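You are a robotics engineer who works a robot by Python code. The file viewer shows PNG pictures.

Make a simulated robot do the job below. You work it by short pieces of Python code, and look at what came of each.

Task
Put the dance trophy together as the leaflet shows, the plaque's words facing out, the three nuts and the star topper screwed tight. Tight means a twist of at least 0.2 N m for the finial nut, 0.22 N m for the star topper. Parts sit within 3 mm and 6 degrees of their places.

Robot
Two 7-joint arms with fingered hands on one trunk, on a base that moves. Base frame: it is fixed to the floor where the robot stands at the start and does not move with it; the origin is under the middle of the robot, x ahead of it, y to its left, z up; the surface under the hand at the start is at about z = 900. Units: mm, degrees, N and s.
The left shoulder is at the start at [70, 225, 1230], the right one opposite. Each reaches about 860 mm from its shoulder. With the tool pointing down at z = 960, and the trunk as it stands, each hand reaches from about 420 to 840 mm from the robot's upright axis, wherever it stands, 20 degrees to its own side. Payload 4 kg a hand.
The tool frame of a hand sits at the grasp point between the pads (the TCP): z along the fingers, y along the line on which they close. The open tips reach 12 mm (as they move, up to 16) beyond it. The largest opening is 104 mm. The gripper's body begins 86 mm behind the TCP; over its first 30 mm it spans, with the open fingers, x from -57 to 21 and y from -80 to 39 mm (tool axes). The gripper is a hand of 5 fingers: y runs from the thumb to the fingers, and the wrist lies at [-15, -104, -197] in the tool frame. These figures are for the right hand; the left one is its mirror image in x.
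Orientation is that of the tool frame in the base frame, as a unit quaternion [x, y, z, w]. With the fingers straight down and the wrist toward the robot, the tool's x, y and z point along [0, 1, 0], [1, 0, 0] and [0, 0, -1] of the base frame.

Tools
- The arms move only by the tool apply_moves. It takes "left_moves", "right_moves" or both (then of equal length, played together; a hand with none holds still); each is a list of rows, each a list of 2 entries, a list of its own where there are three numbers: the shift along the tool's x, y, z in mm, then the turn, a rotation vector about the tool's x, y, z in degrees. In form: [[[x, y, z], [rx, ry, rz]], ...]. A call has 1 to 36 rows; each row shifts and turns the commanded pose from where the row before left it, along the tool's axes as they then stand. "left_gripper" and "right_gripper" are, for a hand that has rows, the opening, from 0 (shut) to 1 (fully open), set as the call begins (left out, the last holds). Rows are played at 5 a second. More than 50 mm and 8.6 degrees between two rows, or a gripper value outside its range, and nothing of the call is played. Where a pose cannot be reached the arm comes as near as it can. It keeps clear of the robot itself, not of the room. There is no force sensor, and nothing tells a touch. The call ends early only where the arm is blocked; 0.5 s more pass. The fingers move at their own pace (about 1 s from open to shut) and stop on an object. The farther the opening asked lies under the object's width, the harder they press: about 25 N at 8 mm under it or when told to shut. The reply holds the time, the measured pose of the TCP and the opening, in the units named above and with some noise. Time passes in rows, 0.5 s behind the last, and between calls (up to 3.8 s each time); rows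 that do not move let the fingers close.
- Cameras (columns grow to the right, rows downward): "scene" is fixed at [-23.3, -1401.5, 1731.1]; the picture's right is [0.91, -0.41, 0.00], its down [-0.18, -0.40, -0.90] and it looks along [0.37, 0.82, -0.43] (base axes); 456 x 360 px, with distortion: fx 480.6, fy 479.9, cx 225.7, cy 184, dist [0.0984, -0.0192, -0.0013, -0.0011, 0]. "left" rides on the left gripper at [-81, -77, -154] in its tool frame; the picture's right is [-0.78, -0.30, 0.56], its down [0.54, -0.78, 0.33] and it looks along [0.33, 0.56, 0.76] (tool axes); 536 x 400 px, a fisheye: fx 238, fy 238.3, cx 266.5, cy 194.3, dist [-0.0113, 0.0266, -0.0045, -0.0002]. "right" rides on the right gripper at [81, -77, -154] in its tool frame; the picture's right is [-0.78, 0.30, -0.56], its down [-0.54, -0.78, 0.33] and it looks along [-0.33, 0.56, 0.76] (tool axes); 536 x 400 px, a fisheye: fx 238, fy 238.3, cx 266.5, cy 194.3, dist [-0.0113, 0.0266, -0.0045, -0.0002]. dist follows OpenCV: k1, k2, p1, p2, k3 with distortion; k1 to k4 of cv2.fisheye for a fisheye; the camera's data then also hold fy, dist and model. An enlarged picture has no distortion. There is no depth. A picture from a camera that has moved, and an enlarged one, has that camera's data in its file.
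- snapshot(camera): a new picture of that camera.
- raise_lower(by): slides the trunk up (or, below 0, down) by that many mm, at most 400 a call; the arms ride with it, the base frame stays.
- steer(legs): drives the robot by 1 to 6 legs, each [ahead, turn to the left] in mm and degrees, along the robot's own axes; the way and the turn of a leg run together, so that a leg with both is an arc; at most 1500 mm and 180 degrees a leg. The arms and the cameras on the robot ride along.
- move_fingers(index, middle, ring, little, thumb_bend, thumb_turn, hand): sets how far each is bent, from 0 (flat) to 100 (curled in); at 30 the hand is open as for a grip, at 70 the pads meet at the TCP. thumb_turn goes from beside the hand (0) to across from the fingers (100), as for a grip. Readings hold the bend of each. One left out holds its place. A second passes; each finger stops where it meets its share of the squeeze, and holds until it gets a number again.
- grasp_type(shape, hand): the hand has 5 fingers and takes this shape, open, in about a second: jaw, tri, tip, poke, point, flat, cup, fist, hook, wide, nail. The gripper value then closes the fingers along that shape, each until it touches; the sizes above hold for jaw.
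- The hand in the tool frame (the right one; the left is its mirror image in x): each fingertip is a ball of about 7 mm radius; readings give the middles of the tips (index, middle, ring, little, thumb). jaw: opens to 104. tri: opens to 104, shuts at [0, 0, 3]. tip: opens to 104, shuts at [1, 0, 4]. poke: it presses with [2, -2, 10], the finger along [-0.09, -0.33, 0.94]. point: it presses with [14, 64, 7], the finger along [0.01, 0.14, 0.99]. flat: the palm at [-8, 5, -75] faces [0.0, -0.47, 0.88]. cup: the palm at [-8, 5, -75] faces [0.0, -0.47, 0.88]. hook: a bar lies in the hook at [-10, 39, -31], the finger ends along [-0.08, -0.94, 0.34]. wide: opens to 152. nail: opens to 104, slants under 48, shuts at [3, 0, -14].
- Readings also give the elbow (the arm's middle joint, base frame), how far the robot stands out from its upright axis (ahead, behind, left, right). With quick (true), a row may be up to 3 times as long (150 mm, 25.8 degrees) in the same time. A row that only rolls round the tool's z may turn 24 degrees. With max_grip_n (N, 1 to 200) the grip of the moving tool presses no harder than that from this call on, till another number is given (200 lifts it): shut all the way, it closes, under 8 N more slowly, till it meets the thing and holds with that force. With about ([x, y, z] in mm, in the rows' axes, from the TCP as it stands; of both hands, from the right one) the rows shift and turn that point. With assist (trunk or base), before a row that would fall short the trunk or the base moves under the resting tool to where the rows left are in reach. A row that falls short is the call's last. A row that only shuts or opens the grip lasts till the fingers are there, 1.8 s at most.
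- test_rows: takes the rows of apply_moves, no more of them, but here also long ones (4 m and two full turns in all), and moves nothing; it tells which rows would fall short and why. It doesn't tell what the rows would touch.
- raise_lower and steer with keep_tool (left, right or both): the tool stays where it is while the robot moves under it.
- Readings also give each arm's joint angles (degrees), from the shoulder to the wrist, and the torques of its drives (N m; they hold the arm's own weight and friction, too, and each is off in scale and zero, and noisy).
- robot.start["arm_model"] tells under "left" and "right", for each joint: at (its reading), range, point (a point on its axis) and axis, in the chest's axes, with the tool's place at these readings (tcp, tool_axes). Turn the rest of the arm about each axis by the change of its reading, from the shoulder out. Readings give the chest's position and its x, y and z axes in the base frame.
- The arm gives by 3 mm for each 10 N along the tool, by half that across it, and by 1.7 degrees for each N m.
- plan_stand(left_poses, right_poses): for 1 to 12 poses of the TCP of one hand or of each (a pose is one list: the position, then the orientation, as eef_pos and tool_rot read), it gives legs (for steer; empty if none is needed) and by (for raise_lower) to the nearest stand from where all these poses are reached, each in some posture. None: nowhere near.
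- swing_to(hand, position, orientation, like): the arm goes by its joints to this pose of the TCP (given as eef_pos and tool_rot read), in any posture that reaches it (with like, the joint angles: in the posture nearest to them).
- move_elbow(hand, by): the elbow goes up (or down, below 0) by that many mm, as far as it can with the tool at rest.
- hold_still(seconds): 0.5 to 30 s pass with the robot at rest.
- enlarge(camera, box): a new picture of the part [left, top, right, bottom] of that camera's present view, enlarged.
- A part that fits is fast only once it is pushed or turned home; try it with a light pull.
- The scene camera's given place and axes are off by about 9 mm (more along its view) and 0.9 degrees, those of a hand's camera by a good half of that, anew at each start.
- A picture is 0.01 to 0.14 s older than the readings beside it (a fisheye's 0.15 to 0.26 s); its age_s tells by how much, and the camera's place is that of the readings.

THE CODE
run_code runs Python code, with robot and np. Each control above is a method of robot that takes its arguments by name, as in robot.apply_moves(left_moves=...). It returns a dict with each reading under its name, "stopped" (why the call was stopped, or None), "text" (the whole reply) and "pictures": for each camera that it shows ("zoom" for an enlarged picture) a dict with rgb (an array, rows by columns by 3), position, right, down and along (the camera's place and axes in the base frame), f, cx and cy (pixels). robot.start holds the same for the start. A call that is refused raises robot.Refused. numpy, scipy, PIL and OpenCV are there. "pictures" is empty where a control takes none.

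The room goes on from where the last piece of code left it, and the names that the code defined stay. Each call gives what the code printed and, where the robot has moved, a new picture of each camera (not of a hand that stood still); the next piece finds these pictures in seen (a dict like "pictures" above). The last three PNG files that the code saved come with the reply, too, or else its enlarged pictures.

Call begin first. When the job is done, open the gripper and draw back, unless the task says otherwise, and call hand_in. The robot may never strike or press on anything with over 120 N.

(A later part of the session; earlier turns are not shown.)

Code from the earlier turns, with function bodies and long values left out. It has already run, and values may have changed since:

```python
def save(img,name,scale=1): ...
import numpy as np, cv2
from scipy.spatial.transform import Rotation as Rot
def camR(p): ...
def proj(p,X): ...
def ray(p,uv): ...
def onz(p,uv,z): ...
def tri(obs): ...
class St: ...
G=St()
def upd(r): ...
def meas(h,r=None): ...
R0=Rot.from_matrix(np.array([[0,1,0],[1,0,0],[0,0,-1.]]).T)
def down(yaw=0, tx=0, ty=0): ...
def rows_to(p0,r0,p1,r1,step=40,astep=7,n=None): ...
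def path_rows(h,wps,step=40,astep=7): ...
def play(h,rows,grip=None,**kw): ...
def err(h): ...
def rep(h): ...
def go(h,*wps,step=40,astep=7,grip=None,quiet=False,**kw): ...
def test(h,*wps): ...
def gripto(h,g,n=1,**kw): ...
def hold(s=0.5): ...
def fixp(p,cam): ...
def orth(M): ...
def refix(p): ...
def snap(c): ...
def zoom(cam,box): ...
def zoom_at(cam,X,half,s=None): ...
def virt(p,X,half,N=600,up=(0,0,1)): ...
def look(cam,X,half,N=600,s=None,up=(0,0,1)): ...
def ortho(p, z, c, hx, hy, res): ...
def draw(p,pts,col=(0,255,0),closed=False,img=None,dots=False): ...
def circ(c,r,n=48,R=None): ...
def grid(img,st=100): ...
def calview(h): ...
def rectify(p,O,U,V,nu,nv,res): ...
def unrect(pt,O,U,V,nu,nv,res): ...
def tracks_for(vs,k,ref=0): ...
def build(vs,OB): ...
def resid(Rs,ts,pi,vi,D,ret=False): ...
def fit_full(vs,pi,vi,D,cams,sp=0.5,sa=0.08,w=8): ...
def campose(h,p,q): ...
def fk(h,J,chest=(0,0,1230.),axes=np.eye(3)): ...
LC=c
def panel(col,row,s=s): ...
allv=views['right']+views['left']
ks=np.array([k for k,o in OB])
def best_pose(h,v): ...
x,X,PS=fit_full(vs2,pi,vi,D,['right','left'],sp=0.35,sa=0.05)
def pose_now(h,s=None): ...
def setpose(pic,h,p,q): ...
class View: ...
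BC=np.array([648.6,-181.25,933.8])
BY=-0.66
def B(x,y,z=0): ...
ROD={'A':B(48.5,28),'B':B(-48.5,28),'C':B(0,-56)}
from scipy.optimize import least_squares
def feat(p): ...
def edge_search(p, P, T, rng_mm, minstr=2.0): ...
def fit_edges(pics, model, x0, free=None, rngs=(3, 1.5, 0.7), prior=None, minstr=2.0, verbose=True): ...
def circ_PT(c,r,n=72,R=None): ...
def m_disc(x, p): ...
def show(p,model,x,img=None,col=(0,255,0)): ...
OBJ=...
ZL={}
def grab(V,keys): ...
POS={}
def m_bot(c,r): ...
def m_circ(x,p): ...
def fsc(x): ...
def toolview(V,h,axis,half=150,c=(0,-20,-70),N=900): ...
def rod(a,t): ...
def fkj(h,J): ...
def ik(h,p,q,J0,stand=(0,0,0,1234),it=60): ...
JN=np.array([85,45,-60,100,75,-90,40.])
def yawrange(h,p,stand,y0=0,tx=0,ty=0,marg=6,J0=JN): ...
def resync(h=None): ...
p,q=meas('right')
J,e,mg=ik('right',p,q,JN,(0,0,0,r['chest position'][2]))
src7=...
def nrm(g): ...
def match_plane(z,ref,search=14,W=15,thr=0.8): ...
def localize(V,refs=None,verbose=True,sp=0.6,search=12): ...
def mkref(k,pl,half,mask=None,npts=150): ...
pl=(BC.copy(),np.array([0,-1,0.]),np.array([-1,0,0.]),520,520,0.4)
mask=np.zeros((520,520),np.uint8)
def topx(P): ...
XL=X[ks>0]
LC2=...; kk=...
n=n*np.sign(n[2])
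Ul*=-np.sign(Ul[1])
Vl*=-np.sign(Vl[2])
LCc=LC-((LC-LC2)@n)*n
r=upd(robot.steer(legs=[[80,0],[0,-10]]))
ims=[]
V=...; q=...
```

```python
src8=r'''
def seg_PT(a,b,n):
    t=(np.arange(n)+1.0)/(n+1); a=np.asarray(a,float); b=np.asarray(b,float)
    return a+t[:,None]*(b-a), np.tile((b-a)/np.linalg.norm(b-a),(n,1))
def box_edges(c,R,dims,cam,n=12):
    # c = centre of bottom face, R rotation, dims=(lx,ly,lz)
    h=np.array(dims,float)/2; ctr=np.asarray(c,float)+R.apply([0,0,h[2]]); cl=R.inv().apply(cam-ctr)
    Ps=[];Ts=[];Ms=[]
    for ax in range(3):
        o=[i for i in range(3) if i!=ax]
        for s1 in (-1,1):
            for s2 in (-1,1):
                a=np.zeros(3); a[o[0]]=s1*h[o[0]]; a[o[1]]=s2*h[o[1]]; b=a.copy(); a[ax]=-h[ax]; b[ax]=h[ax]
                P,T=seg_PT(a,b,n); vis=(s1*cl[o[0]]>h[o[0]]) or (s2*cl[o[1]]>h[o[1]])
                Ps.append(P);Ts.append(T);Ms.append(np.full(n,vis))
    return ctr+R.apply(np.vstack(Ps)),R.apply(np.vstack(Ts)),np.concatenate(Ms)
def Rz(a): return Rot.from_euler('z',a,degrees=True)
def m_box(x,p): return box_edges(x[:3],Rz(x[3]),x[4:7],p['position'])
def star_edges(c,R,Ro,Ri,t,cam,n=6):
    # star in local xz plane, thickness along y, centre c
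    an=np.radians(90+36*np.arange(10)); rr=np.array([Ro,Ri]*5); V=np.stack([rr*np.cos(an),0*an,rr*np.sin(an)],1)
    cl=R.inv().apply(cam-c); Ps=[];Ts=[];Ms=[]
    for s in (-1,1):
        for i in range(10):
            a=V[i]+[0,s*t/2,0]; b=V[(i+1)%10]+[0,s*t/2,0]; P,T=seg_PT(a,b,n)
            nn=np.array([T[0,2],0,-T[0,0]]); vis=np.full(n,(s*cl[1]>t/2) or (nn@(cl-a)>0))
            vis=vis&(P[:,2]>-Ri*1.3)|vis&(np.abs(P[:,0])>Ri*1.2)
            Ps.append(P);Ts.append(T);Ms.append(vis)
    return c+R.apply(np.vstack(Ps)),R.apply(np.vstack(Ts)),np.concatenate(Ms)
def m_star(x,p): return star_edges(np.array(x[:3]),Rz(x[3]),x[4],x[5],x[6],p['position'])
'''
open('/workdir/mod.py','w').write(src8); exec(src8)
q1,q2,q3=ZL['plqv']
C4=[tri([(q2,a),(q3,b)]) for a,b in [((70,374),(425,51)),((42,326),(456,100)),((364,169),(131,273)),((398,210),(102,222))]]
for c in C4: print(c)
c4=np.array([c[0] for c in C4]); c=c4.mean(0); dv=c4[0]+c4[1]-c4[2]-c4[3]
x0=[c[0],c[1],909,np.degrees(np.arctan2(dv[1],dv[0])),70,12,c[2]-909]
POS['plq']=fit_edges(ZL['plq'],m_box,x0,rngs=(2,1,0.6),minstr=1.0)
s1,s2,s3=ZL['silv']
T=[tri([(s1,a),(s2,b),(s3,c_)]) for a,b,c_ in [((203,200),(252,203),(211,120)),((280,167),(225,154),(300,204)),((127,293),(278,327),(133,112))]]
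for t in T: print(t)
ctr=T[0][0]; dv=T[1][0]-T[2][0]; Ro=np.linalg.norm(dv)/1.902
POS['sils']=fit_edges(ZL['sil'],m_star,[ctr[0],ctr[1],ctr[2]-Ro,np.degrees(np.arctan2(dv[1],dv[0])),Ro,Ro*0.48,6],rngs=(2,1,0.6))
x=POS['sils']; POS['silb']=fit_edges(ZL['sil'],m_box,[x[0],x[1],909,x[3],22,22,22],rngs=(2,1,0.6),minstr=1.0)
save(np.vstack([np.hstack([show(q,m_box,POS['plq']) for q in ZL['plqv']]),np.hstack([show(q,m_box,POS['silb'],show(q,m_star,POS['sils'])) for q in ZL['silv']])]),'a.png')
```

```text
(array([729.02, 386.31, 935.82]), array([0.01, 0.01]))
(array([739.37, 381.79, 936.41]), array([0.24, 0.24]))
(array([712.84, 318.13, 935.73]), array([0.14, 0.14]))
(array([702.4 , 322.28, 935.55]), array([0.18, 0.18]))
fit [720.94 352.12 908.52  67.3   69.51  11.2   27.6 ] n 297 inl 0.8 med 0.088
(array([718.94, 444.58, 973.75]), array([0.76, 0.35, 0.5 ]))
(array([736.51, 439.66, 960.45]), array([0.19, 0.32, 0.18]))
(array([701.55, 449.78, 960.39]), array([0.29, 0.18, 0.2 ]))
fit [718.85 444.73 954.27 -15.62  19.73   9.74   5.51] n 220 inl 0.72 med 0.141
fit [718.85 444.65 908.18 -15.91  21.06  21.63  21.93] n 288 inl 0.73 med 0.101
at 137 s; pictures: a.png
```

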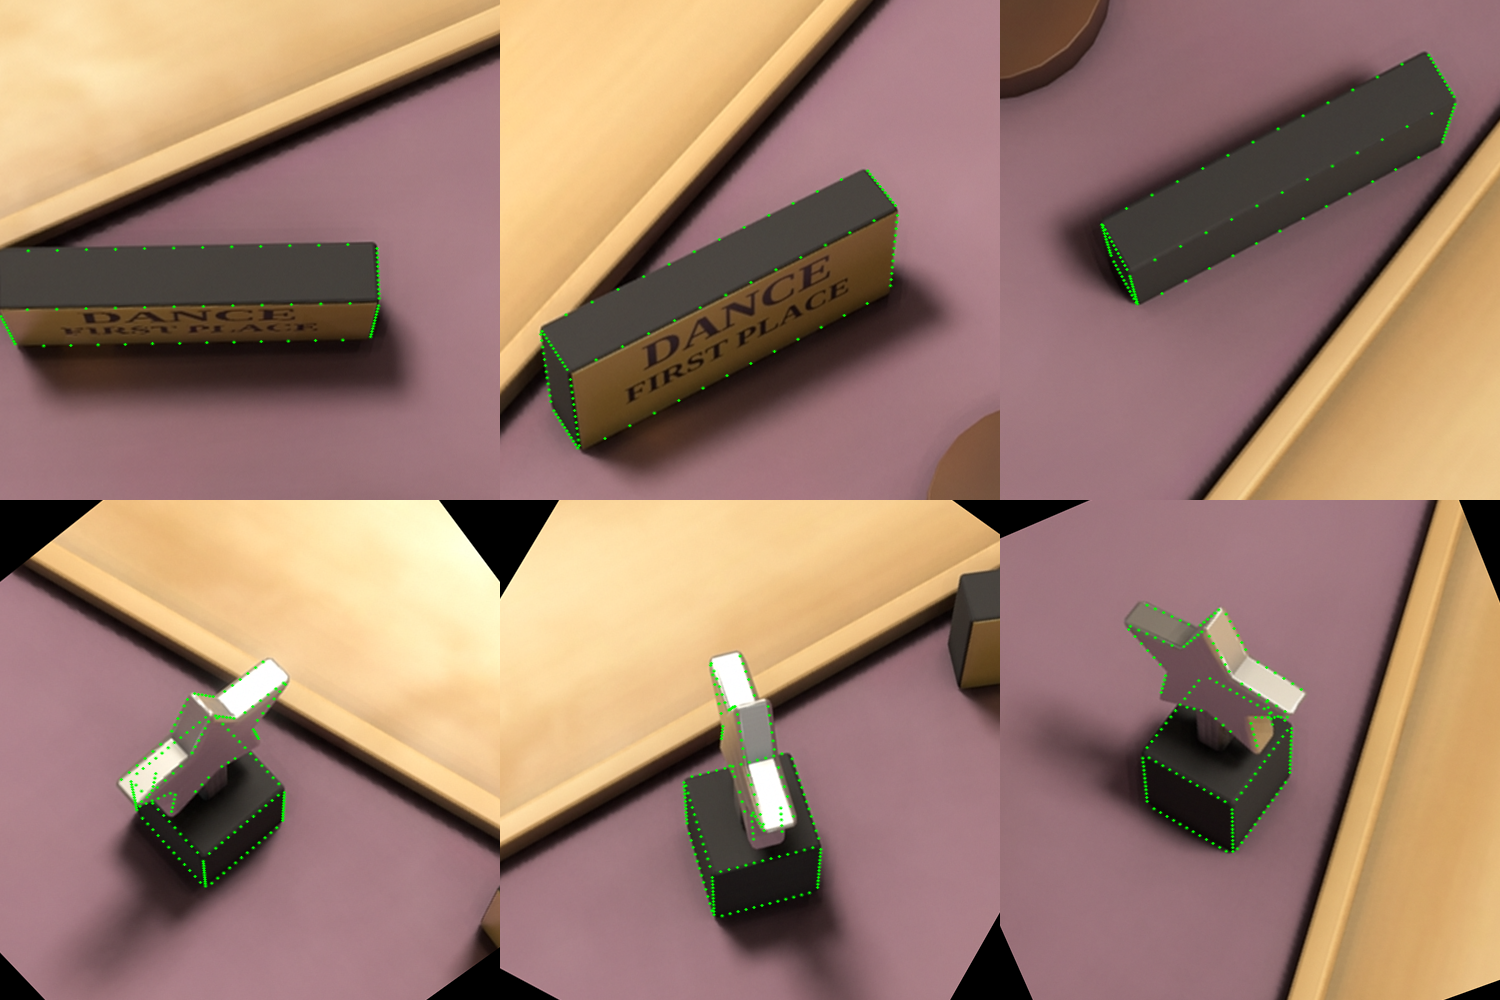

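```python
src9=r'''
def hand_caps(h,shape,w):
    I=lambda t: np.array([np.interp(w,[10,44,104],[t[0][i],t[1][i],t[2][i]]) for i in range(2)])
    pip=I([(32,-31),(52,-35),(65,-42)]); dip=I([(20,-9),(43,-6),(65,-13)]); tip=np.array([w/2+7,3.5])
    t1=I([(-33,-50),(-42,-52),(-53,-55)]); t2=I([(-22,-18),(-38,-19),(-58,-21)])
    C=[]
    def chain(P,r):
        for a,b,rr in zip(P[:-1],P[1:],r): C.append((np.array(a,float),np.array(b,float),rr))
    xt={'tip':[0.5],'tri':[8.5,-8.5],'jaw':[6,-11,-27,-42]}[shape]; xk=[11,-8,-28,-47]
    for i in range(4):
        if i<len(xt):
            dz=[0,0,-4,-17][i]; X=lambda f: xk[i]+(xt[i]-xk[i])*f
            chain([(xk[i],31,-87),(X(.6),pip[0],pip[1]+dz),(X(.85),dip[0],dip[1]+dz),(xt[i],tip[0],tip[1]+dz)],[9.5,9,7.5])
        else:
            zz=[0,-33,-37,-45][i]; xe=[0,-9,-25,-36][i]
            chain([(xk[i],29,-87),(xk[i]*.95,25,zz),(xe,-2,zz-2),(xe,-8,zz-20)],[9.5,9,8])
    chain([(9,-28,-92),(6,*t1),(3,*t2),(0,-w/2-7.5,3)],[14,10.5,8.5])
    for x in (7,-9,-26,-43): chain([(x,22,-89),(x*.8-3,-50,-116)],[14])
    chain([(-15,-66,-146),(-15,-104,-197)],[44])
    C.append((np.array([81,-77,-154.]),np.array([60,-85,-170.]),22))
    m=np.array([1 if h=='right' else -1,1,1])
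    return [(a*m,b*m,r) for a,b,r in C]
def clear(h,p,q,shape,w,obs,elbow=None,top=3):
    P=[];Rr=[];ID=[]
    caps=[(p+q.apply(a),p+q.apply(b),r) for a,b,r in hand_caps(h,shape,w)]
    if elbow is not None: caps.append((p+q.apply([-15 if h=='right' else 15,-104,-197]),np.asarray(elbow,float),70))
    for i,(a,b,r) in enumerate(caps):
        n=int(np.linalg.norm(b-a)/3)+2; P.append(a+np.linspace(0,1,n)[:,None]*(b-a)); Rr+= [r]*n; ID+=[i]*n
    P=np.vstack(P); Rr=np.array(Rr); out=[]
    for k,o in obs.items():
        if len(o)==4:
            x,y,r,zt=o; dr=np.hypot(P[:,0]-x,P[:,1]-y)-r
        else:
            x,y,yaw,lx,ly,zt=o; L=Rz(-yaw).apply(P-[x,y,0]); e=np.abs(L[:,:2])-[lx/2,ly/2]; dr=np.linalg.norm(np.maximum(e,0),axis=1)+np.minimum(e.max(1),0)
        dz=P[:,2]-zt; d=np.hypot(np.maximum(dr,0),np.maximum(dz,0))+np.minimum(np.maximum(dr,dz),0)-Rr
        out.append((round(float(d.min()),1),k,ID[int(d.argmin())]))
    return sorted(out)[:top]
def est(h,loc=False,verbose=False):
    V=View(h)
    if loc: localize(V,verbose=verbose)
    return V
def servo(h,p,q,loc=False,tol=0.4,n=3,verbose=True,step=20):
    p=np.asarray(p,float)
    for i in range(n+1):
        V=est(h,loc); e=p-V.p; a=(q*V.q.inv()).as_rotvec(degrees=True)
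        if verbose: print('  servo',i,e,a)
        G.cmd[h]=(V.p,V.q)
        if (np.linalg.norm(e)<tol and np.linalg.norm(a)<0.3) or i==n: return V
        go(h,(p,q),step=step,quiet=True); hold(0.5)
def shape(h,s): return upd(robot.grasp_type(shape=s,hand=h))
def tips(h): print(h,'w',G.S[h+'_gripper_width'],'tips',G.S[h+'_fingertips'],'bend',G.S[h+'_bend'])
def W(w): return float(np.clip(w/104.,0,1))
'''
open('/workdir/col.py','w').write(src9); exec(src9)
OBS={'mat':(610,120,0,300,1060,909),'rimF':(763,120,0,8,1080,917),'rimN':(457,120,0,8,1080,917),'rimR':(610,-413,0,310,8,917),'rimL':(610,648,0,310,8,917),
 'marble':(BC[0],BC[1],BY,170,170,934),'plate':(600,325,85,922),'prod':(600,325,4,1052),'sil':(718.85,444.7,-15.7,40,22,975),'plq':(720.9,352.1,67.3,70,12,937),
 'p1':(672,610,18,997),'p2':(563,555,18,997),'p3':(495,372,18,997),'pink':(500,518,18,953),'cup':(680.7,-43.2,26,941),'top':(730,-365,26,985),'leaf':(800,-210,0,40,440,990),'leaf2':(850,-210,0,60,440,1080),'leaf3':(910,-210,0,80,440,1180)}
for k in 'ABC': OBS['rod'+k]=(ROD[k][0],ROD[k][1],4,1068)
for k in ['k1','k2','k3','k4','g1','g2']: OBS[k]=(POS[k][0],POS[k][1],POS[k][3],POS[k][2])
def ex(*ks): return {k:v for k,v in OBS.items() if k not in ks}
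pp=np.array([720.9,352.1,930.5]); qq=down(67.3)
print(clear('left',pp,qq,'tip',86,ex('plq'),G.S['left_elbow']))
print(clear('left',B(0,68,15.5),down(BY),'tip',82,ex('plq')))
shape('left','tip'); go('left',(pp+[0,0,50],qq),grip=W(86)); hold(0.5); tips('left')
V=servo('left',pp+[0,0,40],qq)
q=V.look([720.9,352.1,925],70,800)
x=fit_edges([q['src']],m_box,[*POS['plq'][:2],909,67.3,69.5,11.3,27.6],free=[0,1,3],rngs=(2,1,0.6),minstr=1.0)
im=show(q,m_box,x); draw(q,V.p+V.q.apply(np.array(G.S['left_fingertips'])),img=im,dots=True,col=(255,0,0)); save(im,'a.png')
```

```text
[(10.0, 'mat', 14), (10.6, 'plate', 14), (13.4, 'rimF', 2)]
[(3.8, 'marble', 14), (15.6, 'rodB', 12), (18.5, 'rodA', 0)]
left t 139.1 p [720.4 351.9 978.9] err [-0.5 -0.2 -1.6] aerr [ 0.11 -0.02 -0.03] w 86.9 J [90.3, 55.6, -111.8, 86.2, 56.3, -83.0, 116.7]
left w 87.2 tips [[0.3, 49.9, 3.8], [8.4, -3.3, -46.2], [24.6, -6.6, -54.2], [36.9, -7.9, -61.8], [0.3, -51.0, 3.1]] bend [36.0, 93.0, 95.0, 96.0, 37.0, 98.0]
  servo 0 [ 0.74  1.49 -8.15] [-0.08  0.01  0.06]
  servo 1 [ 0.5   0.72 -0.26] [-0.05  0.03  0.07]
  servo 2 [-0.35 -0.12 -0.29] [-0.05  0.02  0.04]
  servo 3 [ 0.88 -0.39 -0.72] [-0.07  0.01  0.03]
fit [720.96 352.17 909.    67.41  69.5   11.3   27.6 ] n 108 inl 0.76 med 0.118
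at 143 s; pictures: scene, left, a.png
```

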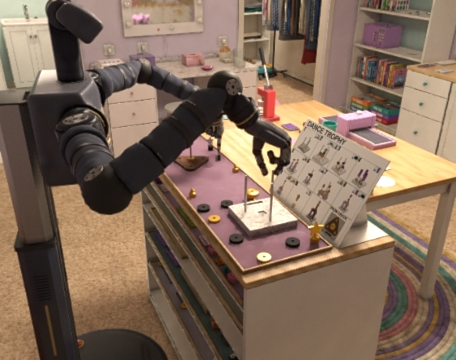

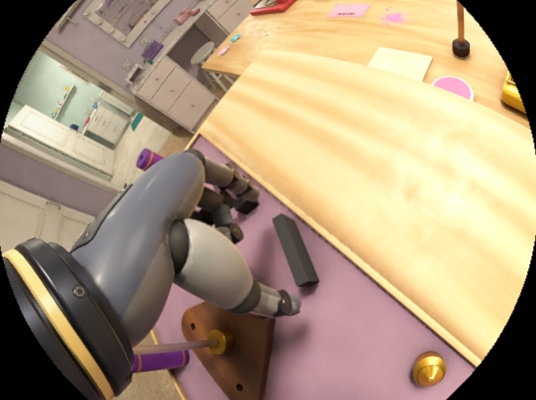

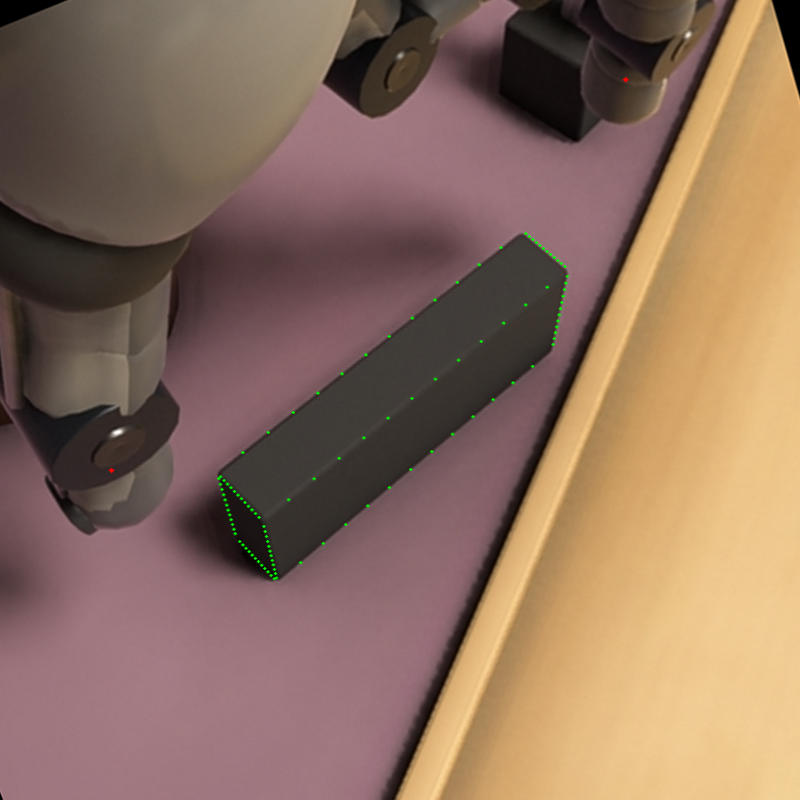

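```python
go('left',(pp,qq),step=12); hold(0.5)
V=servo('left',pp,qq,n=1,tol=0.8)
gripto('left',0,6,max_grip_n=10); tips('left')
V0=View('left'); q0=V0.look([720.9,352.1,925],60,700)
x0=fit_edges([q0['src']],m_box,[720.96,352.17,909,67.4,69.5,11.3,27.6],free=[0,1,3],rngs=(2,1,0.6),minstr=1.0)
go('left',(pp+[0,0,30],qq),step=8); hold(0.5); tips('left')
V=View('left')
def rel(V,c,R): return V.q.inv().apply(np.asarray(c)-V.p), V.q.inv()*R
def absp(V,c,R): return V.p+V.q.apply(c), V.q*R
IH=rel(V0,x0[:3],Rz(x0[3])); print(IH[0],(R0*IH[1]).as_rotvec(degrees=True))
c,R=absp(V,*IH)
def m_box6(R,dims): return lambda x,p: box_edges(x[:3],Rot.from_rotvec(x[3:6],degrees=True)*R,dims,p['position'])
q=V.look(c+[0,0,14],60,700); m=m_box6(R,(69.5,11.3,27.6))
x=fit_edges([q['src']],m,[*c,0,0,0],rngs=(2,1,0.6),minstr=1.0,prior=[1,1,0.4,2,2,2]); print(c)
save(np.hstack([show(q0,m_box,x0),show(q,m,x)]),'a.png')
```

```text
left t 144.1 p [721.3 353.8 944.1] err [ 0.4  1.7 13.6] aerr [-1.98  0.05  0.44] w 87.3 J [85.2, 54.4, -110.7, 81.7, 56.1, -77.9, 117.1]
  servo 0 [ -1.3   -1.33 -12.56] [ 2.28 -0.09 -0.53]
  servo 1 [ -1.64  -0.9  -12.66] [2.1  0.29 0.17]
left w 21.4 tips [[-4.6, -10.0, -1.6], [8.5, -2.3, -58.8], [24.7, -5.3, -66.4], [37.4, -5.7, -69.8], [2.1, -42.8, 3.0]] bend [75.0, 100.0, 100.0, 100.0, 53.0, 100.0]
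fit [722.14 351.47 909.    66.63  69.5   11.3   27.6 ] n 37 inl 0.54 med 0.188
left t 153.9 p [719.2 344.4 947.7] err [ -1.7  -7.7 -12.8] aerr [ 2.67 -0.07 -0.14] w 15.3 J [86.2, 52.4, -112.4, 83.2, 53.7, -81.9, 119.1]
left w 6.1 tips [[-4.0, -8.8, 0.0], [8.5, -2.3, -58.8], [24.7, -5.3, -66.4], [37.4, -5.7, -69.8], [-0.2, -20.3, 1.3]] bend [74.0, 100.0, 100.0, 100.0, 58.0, 100.0]
[ 2.92 11.07 35.27] [ 1.06 -1.75 -0.04]
fit [721.71 360.66 911.58   0.14   0.2   -2.23] n 60 inl 0.65 med 0.134
[721.35 360.66 911.38]
at 155 s; pictures: scene, left, a.png
```

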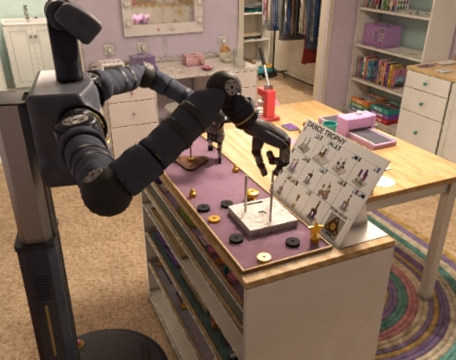

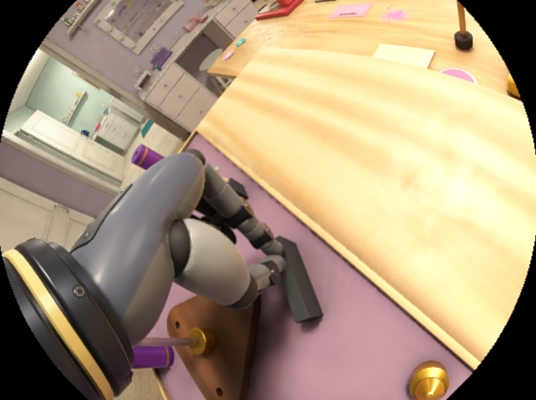

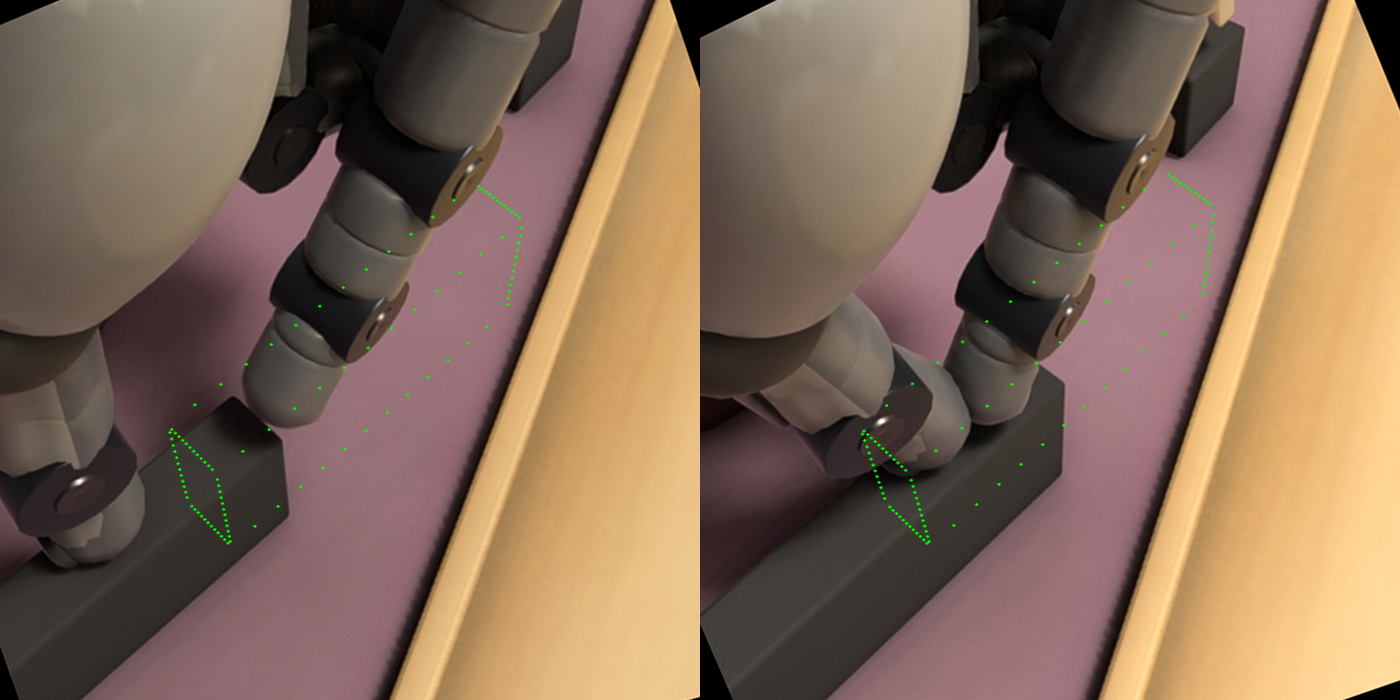

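```python
print(G.S['text'])
Vs=View('scene'); a=Vs.look([600,320,1040],200,800)
Vl_=View('left'); b=Vl_.look([600,320,1000],130,800,up=(1,0,0))
save(np.hstack([a['rgb'],b['rgb']]),'a.png')
```

```text
time_s: 154.5
left_eef_pos: [719.0, 346.7, 946.4]
left_tool_rot: [0.197, 0.98, 0.029, -0.004]
left_gripper_width: 6.1
left_shape: tip
left_bend: [74.0, 100.0, 100.0, 100.0, 58.0, 100.0]
left_fingertips: [[-4.0, -8.8, 0.0], [8.5, -2.3, -58.8], [24.7, -5.3, -66.4], [37.4, -5.7, -69.8], [-0.2, -20.3, 1.3]]
left_joint angles: [86.0, 52.1, -112.7, 83.2, 53.0, -82.3, 119.7]
left_joint torques: [3.97, 1.52, -0.39, -0.29, 0.9, -0.09, -0.17]
left_elbow: [444.9, 417.1, 1271.2]
right_eef_pos: [472.7, -528.9, 1264.9]
right_tool_rot: [0.821, 0.571, 0.006, 0.003]
right_gripper_width: 10.3
right_shape: tip
right_bend: [65.0, 93.0, 95.0, 96.0, 66.0, 100.0]
right_fingertips: [[0.6, 11.8, 4.2], [-8.5, -4.9, -47.0], [-25.2, -6.3, -56.0], [-36.4, -7.4, -60.9], [0.5, -13.1, 2.6]]
right_joint angles: [98.4, 83.5, -67.9, 107.5, 79.5, -87.2, 32.4]
right_joint torques: [4.79, -1.58, 7.79, -1.14, -0.36, 0.49, 0.09]
right_elbow: [108.4, -566.5, 1313.6]
trunk travel left (down, up): [-791.0, 149.0]
robot x, y, heading: [80.7, -7.2, -9.8]
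stands out: [602.0, 270.0, 546.0, 618.0]
chest position: [77.4, -2.8, 1294.3]
chest axes: [[0.9845, -0.1754, 0.002], [0.1754, 0.9845, 0.002], [-0.0023, -0.0016, 1.0]]
at 155 s; pictures: a.png
```

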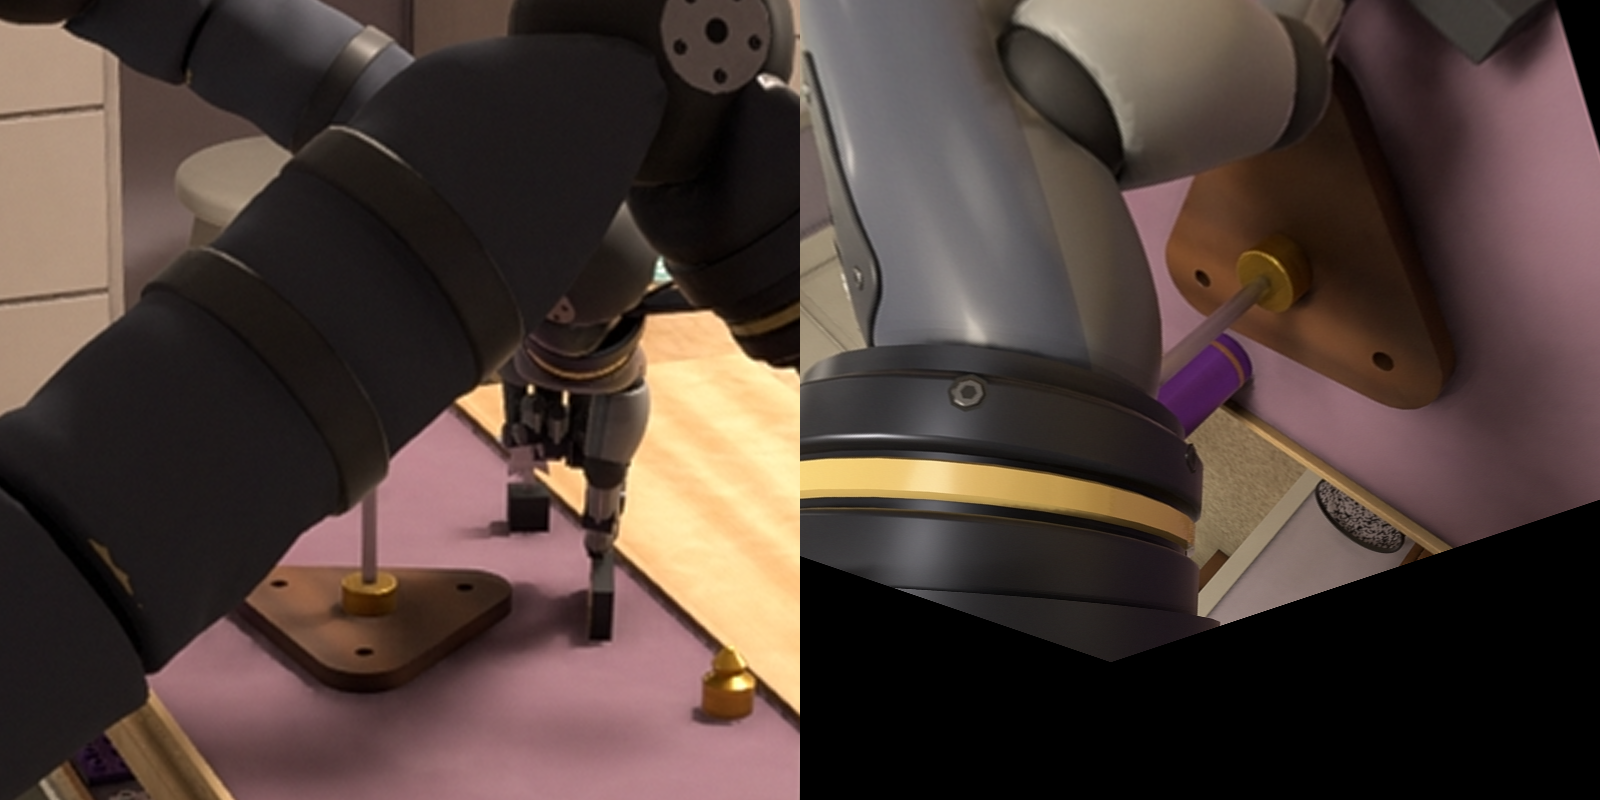

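```python
p,q=G.cmd['left']
go('left',(p+[0,0,70],q),step=10); hold(0.5); resync('left')
for h,p,q,r in G.log[-9:]:
    print(p,r['left_eef_pos'],r['left_joint torques'],r['left_elbow'],r['left_bend'],r['chest position'])
go('right',((430,-560,1150),down(-25)))
Vs=View('scene'); a=Vs.look([620,300,1080],230,900)
save(a['rgb'],'a.png')
```

```text
left t 157.1 p [ 719.6  344.7 1006. ] err [ -1.3  -7.4 -24.5] aerr [ 4.25  0.2  -0.14] w 0.0 J [94.0, 54.1, -113.2, 88.1, 55.9, -88.7, 116.8]
[720.9 352.1 980.5] [720.4, 351.9, 978.9] [11.06, 1.43, 4.67, 0.07, -0.74, -0.35, -0.03] [433.6, 429.7, 1287.4] [38.0, 93.0, 96.0, 97.0, 38.0, 99.0] [80.3, 0.0, 1294.6]
[720.9 352.1 970.5] [721.0, 351.0, 970.8] [9.95, 1.37, 4.48, 0.23, -0.75, -0.29, 0.06] [435.7, 428.8, 1282.6] [36.0, 93.0, 95.0, 96.0, 37.0, 98.0] [80.4, 0.0, 1294.6]
[720.9 352.1 970.5] [722.0, 352.4, 970.5] [10.28, 1.42, 4.41, -0.82, -0.82, -0.26, 0.05] [435.7, 428.8, 1282.6] [36.0, 93.0, 95.0, 96.0, 37.0, 98.0] [80.5, 0.0, 1294.6]
[720.9 352.1 970.5] [721.2, 353.0, 971.6] [10.23, 1.45, 4.38, -0.31, -0.9, -0.34, 0.12] [432.3, 431.6, 1284.6] [36.0, 93.0, 95.0, 96.0, 37.0, 98.0] [80.5, -0.1, 1294.6]
[720.9 352.1 930.5] [721.3, 353.8, 944.1] [2.75, -1.78, -0.12, 3.75, 2.17, 0.35, -0.41] [438.3, 424.9, 1270.4] [36.0, 93.0, 95.0, 96.0, 37.0, 99.0] [78.4, -0.2, 1295.9]
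[720.9 352.1 930.5] [721.8, 350.7, 942.6] [-4.88, -3.11, -4.4, 5.75, 3.52, 0.77, -0.5] [438.6, 424.5, 1270.0] [36.0, 93.0, 95.0, 96.0, 39.0, 99.0] [73.5, -2.6, 1293.9]
[722.54 353.   943.16] [720.2, 341.3, 944.5] [-4.59, 3.75, -6.02, -1.91, 0.58, -0.36, -0.39] [437.8, 423.9, 1270.1] [75.0, 100.0, 100.0, 100.0, 53.0, 100.0] [72.4, -4.8, 1294.5]
[720.9 352.1 960.5] [719.2, 344.4, 947.7] [3.58, 3.23, -0.18, -1.18, 0.25, -0.31, -0.02] [447.2, 418.5, 1272.0] [75.0, 100.0, 100.0, 100.0, 55.0, 100.0] [77.0, -3.1, 1294.1]
[ 720.9  352.1 1030.5] [719.6, 344.7, 1006.0] [11.0, -0.03, 4.66, -0.13, -0.91, -0.34, 0.11] [436.9, 427.9, 1300.0] [70.0, 94.0, 96.0, 97.0, 70.0, 100.0] [81.0, -0.4, 1295.5]
right t 159.0 p [ 428.9 -559.2 1151.9] err [-1.1  0.8  1.9] aerr [ 0.16 -0.04 -0.16] w 10.3 J [86.5, 98.8, -76.4, 116.6, 74.4, -67.9, 35.7]
at 159 s; pictures: scene, right, left, a.png
```

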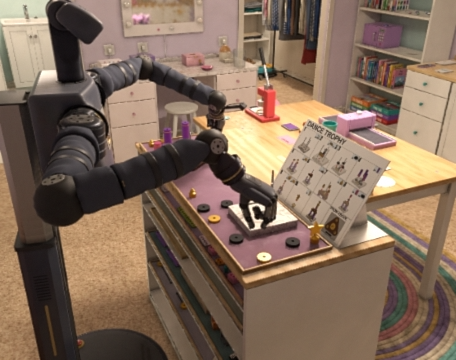

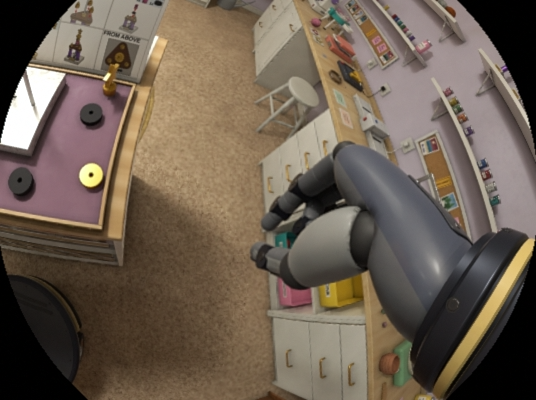

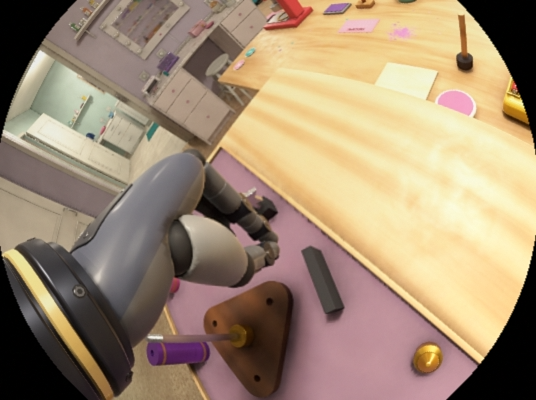

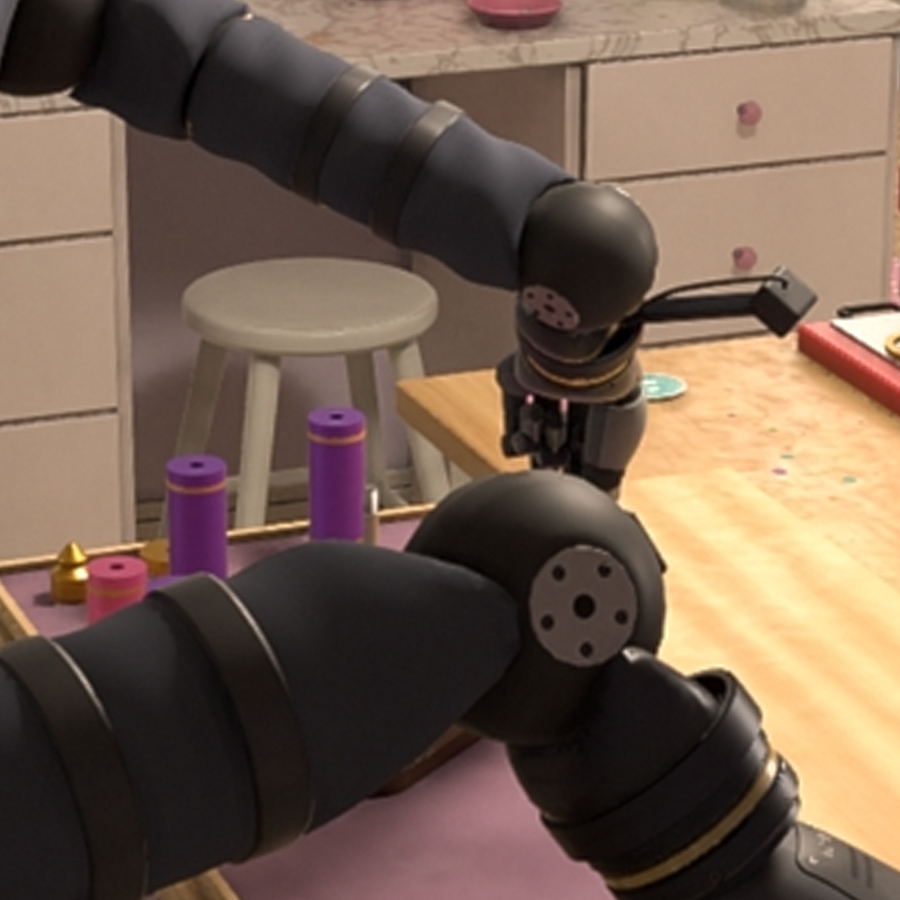

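```python
def jac(h,r):
    x,R,A,P=fkj(h,r[h+'_joint angles']); ax=np.array(r['chest axes']); 
    A=A@ax; Pw=(P-x)@ax
    return np.vstack([np.cross(A,-Pw).T/1000,A.T])
def wrench(h,r,t0):
    J=jac(h,r); dt=np.array(r[h+'_joint torques'])-t0; sd=np.array([.3,.3,.3,.3,.05,.05,.05])
    w=np.linalg.lstsq(-J.T/sd[:,None],dt/sd,rcond=None)[0]
    return w
Ls=G.log[-10:-1]
t0=np.mean([l[3]['left_joint torques'] for l in Ls[1:4]],0)
for l in Ls[4:8]:
    w=wrench('left',l[3],t0); F,M=w[:3],w[3:]; q=Rot.from_quat(l[3]['left_tool_rot'])
    r0=np.cross(F,M)/(F@F)*1000
    print('F',F,'M',M,'| tool F',q.inv().apply(F),'line pt',q.inv().apply(r0),'pitch',F@M/(F@F)*1000)
V=View('left'); a=V.look([700,330,915],130,900,up=(1,0,0)); save(grid(a['rgb']),'a.png')
save(grid(ortho(a['src'],921,(680,340),110,130,0.3)),'b.png')
```

```text
F [ 5.73  6.17 12.48] M [ 0.21 -0.28  0.1 ] | tool F [ -3.12   7.48 -12.69] line pt [-13.04  15.57  12.38] pitch 2.9397847814788576
F [ 8.5   8.69 27.14] M [-0.32  0.26  0.13] | tool F [ -4.79  10.54 -27.4 ] line pt [  1.71 -13.01  -5.3 ] pitch 3.2519264331674975
F [-5.86 -6.46 31.7 ] M [-0.48 -0.74 -0.16] | tool F [  2.3   -9.24 -31.47] line pt [-26.63  -4.75  -0.55] pitch 2.4064287135950337
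F [-1.73 -3.76 13.55] M [ 0.06 -0.41 -0.25] | tool F [  0.37  -3.54 -13.71] line pt [-29.16  14.57  -4.55] pitch -9.995583083044465
at 159 s; pictures: a.png, b.png
```

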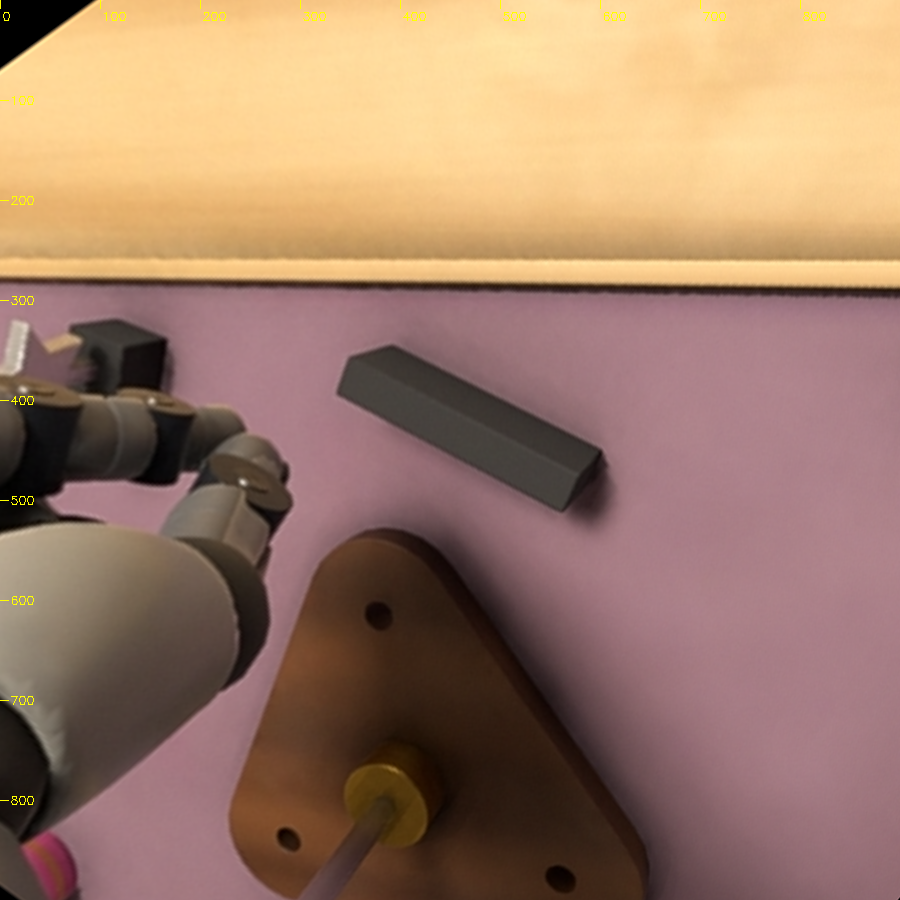

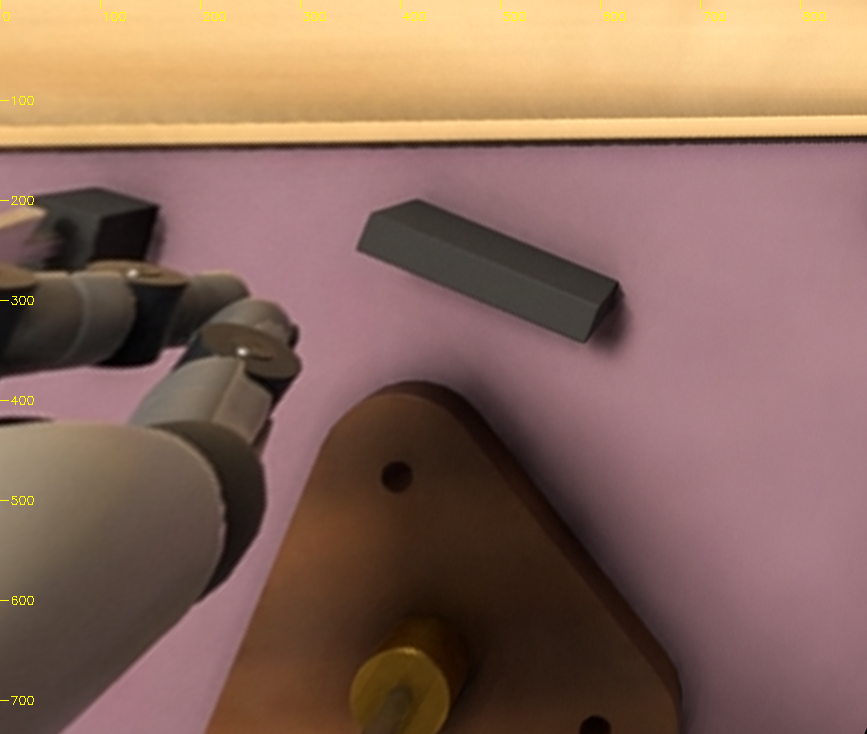

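```python
for l in Ls[2:8]:
    r=l[3]; p,q=meas('left',r); T=p+q.apply(np.array(r['left_fingertips']))
    print(r['time_s'],r['left_fingertips'][0],r['left_fingertips'][4],'index',T[0],'thumb',T[4],r['left_joint angles'])
print(Ls[4][3]['text'])
x=fit_edges([a['src']],m_box,[708.5,323,909,67.3,69.5,11.3,27.6],free=[0,1,3],rngs=(4,2,1,0.6),minstr=1.0); POS['plq2']=x
x2=fit_edges([a['src']],m_box,POS['silb'],free=[0,1,3],rngs=(2,1,0.6),minstr=1.0)
save(show(a,m_box,x2,show(a,m_box,x)),'a.png')
```

```text
141.3 [0.3, 49.9, 3.8] [0.3, -51.0, 3.1] index [741.01 398.55 966.8 ] thumb [702.02 305.48 967.3 ] [89.3, 55.3, -111.8, 85.2, 56.0, -82.0, 116.7]
142.3 [0.3, 49.9, 3.8] [0.3, -51.0, 3.1] index [740.21 399.15 967.9 ] thumb [701.22 306.08 968.4 ] [89.3, 55.4, -111.8, 85.6, 55.9, -82.1, 116.9]
144.1 [0.3, 49.9, 3.8] [2.0, -53.6, 3.0] index [739.92 399.94 938.69] thumb [699.14 304.88 942.8 ] [85.2, 54.4, -110.7, 81.7, 56.1, -77.9, 117.1]
145.3 [0.3, 49.9, 3.8] [0.6, -50.6, 2.0] index [740.9  396.66 937.39] thumb [701.6  304.26 942.02] [85.6, 53.9, -111.6, 81.4, 56.2, -77.3, 116.8]
151.9 [-4.6, -10.0, -1.6] [2.1, -42.8, 3.0] index [720.46 330.36 946.49] thumb [701.34 302.74 942.81] [85.7, 53.7, -111.5, 82.3, 56.1, -77.4, 117.4]
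153.9 [-4.6, -10.0, -1.6] [-0.8, -27.4, 2.9] index [719.56 333.34 948.79] thumb [709.3 319.  943.6] [86.2, 52.4, -112.4, 83.2, 53.7, -81.9, 119.1]
time_s: 144.1
left_eef_pos: [721.3, 353.8, 944.1]
left_tool_rot: [0.193, 0.981, -0.017, 0.003]
left_gripper_width: 87.3
left_shape: tip
left_bend: [36.0, 93.0, 95.0, 96.0, 37.0, 99.0]
left_fingertips: [[0.3, 49.9, 3.8], [8.4, -3.3, -46.2], [24.6, -6.6, -54.2], [36.9, -7.9, -61.8], [2.0, -53.6, 3.0]]
left_joint angles: [85.2, 54.4, -110.7, 81.7, 56.1, -77.9, 117.1]
left_joint torques: [2.75, -1.78, -0.12, 3.75, 2.17, 0.35, -0.41]
left_elbow: [438.3, 424.9, 1270.4]
right_eef_pos: [472.5, -526.2, 1264.1]
right_tool_rot: [0.821, 0.571, 0.006, 0.004]
right_gripper_width: 10.3
right_shape: tip
right_bend: [65.0, 93.0, 95.0, 96.0, 66.0, 100.0]
right_fingertips: [[0.6, 11.8, 4.2], [-8.5, -4.9, -47.0], [-25.2, -6.3, -56.0], [-36.4, -7.4, -60.9], [0.5, -13.1, 2.6]]
right_joint angles: [99.6, 83.8, -69.6, 107.7, 79.5, -86.6, 32.5]
right_joint torques: [5.7, -1.79, 7.97, -0.7, -0.32, 0.43, 0.11]
right_elbow: [106.0, -564.4, 1310.2]
left joints allow a turn about the tool's z of: [70.0, -80.0]
trunk travel left (down, up): [-791.0, 149.0]
robot x, y, heading: [80.7, -7.2, -9.8]
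stands out: [602.0, 270.0, 553.0, 617.0]
chest position: [78.4, -0.2, 1295.9]
chest axes: [[0.9846, -0.175, 0.0023], [0.175, 0.9846, 0.0009], [-0.0025, -0.0005, 1.0]]
fit [710.44 320.67 909.    67.78  69.5   11.3   27.6 ] n 106 inl 0.55 med 0.177
fit [719.31 445.43 908.18 -15.97  21.06  21.63  21.93] n 96 inl 0.42 med 0.41
at 159 s; pictures: a.png
```

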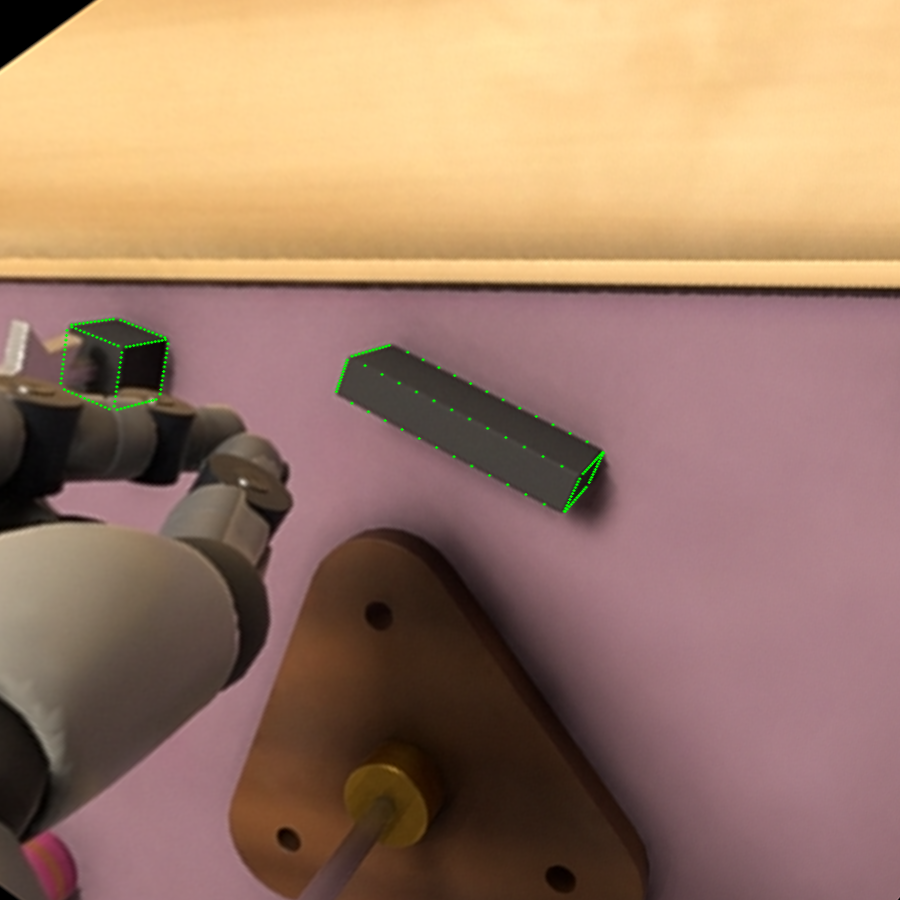

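```python
src10=r'''
class Blocked(Exception): pass
def guarded(h,p1,q=None,dz=6,lim=3.0,back=True,verbose=True):
    # stepwise straight move; stops and backs off when the hand lags its aim
    p0,q0=G.cmd[h]; q=q or q0; p1=np.asarray(p1,float); n=int(max(1,np.ceil(np.linalg.norm(p1-p0)/dz))); u=(p1-p0)/(np.linalg.norm(p1-p0)+1e-9)
    e0=err(h)[0]; L=[]
    for i in range(1,n+1):
        go(h,(p0+(p1-p0)*i/n,q),quiet=True); e,a=err(h); lag=-(e-e0)@u; L.append(round(float(lag),1))
        if lag>lim or np.linalg.norm(e-e0)>lim+2.5:
            hold(0.5); e,a=err(h); lag=-(e-e0)@u
            if lag>lim or np.linalg.norm(e-e0)>lim+2.5:
                print('BLOCKED at',meas(h)[0],'err',e-e0,a,'lags',L,'tau',G.S[h+'_joint torques'])
                if back: go(h,(G.cmd[h][0]-u*(max(lag,0)+2),q),quiet=True)
                raise Blocked()
    if verbose: print('  lags',L)
def servo(h,p,q,loc=False,tol=0.5,n=2,verbose=True,step=20,maxerr=4.5):
    p=np.asarray(p,float)
    for i in range(n+1):
        V=est(h,loc); e=p-V.p; a=(q*V.q.inv()).as_rotvec(degrees=True)
        if verbose: print('  servo',i,e,a)
        if np.linalg.norm(V.p-G.cmd[h][0])>maxerr: raise Blocked('far from aim: %s'%(V.p-G.cmd[h][0]))
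        G.cmd[h]=(V.p,V.q)
        if (np.linalg.norm(e)<tol and np.linalg.norm(a)<0.3) or i==n: return V
        go(h,(p,q),step=step,quiet=True); hold(0.5)
def rel(V,c,R): return V.q.inv().apply(np.asarray(c)-V.p), V.q.inv()*R
def absp(V,c,R): return V.p+V.q.apply(c), V.q*R
def m_box6(R,dims): return lambda x,p: box_edges(x[:3],Rot.from_rotvec(x[3:6],degrees=True)*R,dims,p['position'])
'''
open('/workdir/guard.py','w').write(src10); exec(src10)
pp=np.array([710.4,320.7,930.5]); qq=down(67.7); PD=(69.5,11.3,27.6)
go('left',(pp+[0,0,45],qq),grip=W(88),max_grip_n=200); hold(1.0); tips('left')
V=servo('left',pp+[0,0,45],qq,n=1)
ims=[]
def chk_plq():
    V=View('left'); q=V.look([*pp[:2],925],70,500)
    x=fit_edges([q['src']],m_box,[*pp[:2],909,67.7,*PD],free=[0,1,3],rngs=(3,1,0.6),minstr=1.0); ims.append(show(q,m_box,x)); return V,x
try:
    V,x=chk_plq()
    for zz in [25,15]:
        guarded('left',pp+[0,0,zz],dz=5); V,x=chk_plq()
finally: save(np.hstack(ims),'a.png')
```

```text
left t 159.8 p [710.3 319.2 973.7] err [-0.1 -1.5 -1.8] aerr [-0.16  0.38 -0.19] w 86.4 J [90.0, 53.4, -111.7, 89.0, 56.9, -85.8, 121.0]
left w 87.7 tips [[-0.4, 50.6, 4.1], [8.6, -3.8, -48.3], [25.0, -7.7, -54.5], [36.2, -8.2, -61.8], [-0.8, -52.0, 3.3]] bend [36.0, 93.0, 95.0, 96.0, 36.0, 98.0]
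  servo 0 [0.68 0.51 0.76] [ 0.06 -0.33  0.16]
  servo 1 [ 0.23  0.04 -1.  ] [ 0.29  0.23 -0.38]
fit [710.24 321.09 909.    67.88  69.5   11.3   27.6 ] n 108 inl 0.85 med 0.111
  lags [-0.9, -0.9, 0.5, -0.6, -0.8]
fit [711.67 319.44 909.    68.08  69.5   11.3   27.6 ] n 95 inl 0.61 med 0.143
  lags [0.6, -1.2]
fit [711.63 319.81 909.    69.25  69.5   11.3   27.6 ] n 90 inl 0.63 med 0.153
at 166 s; pictures: scene, left, a.png
```

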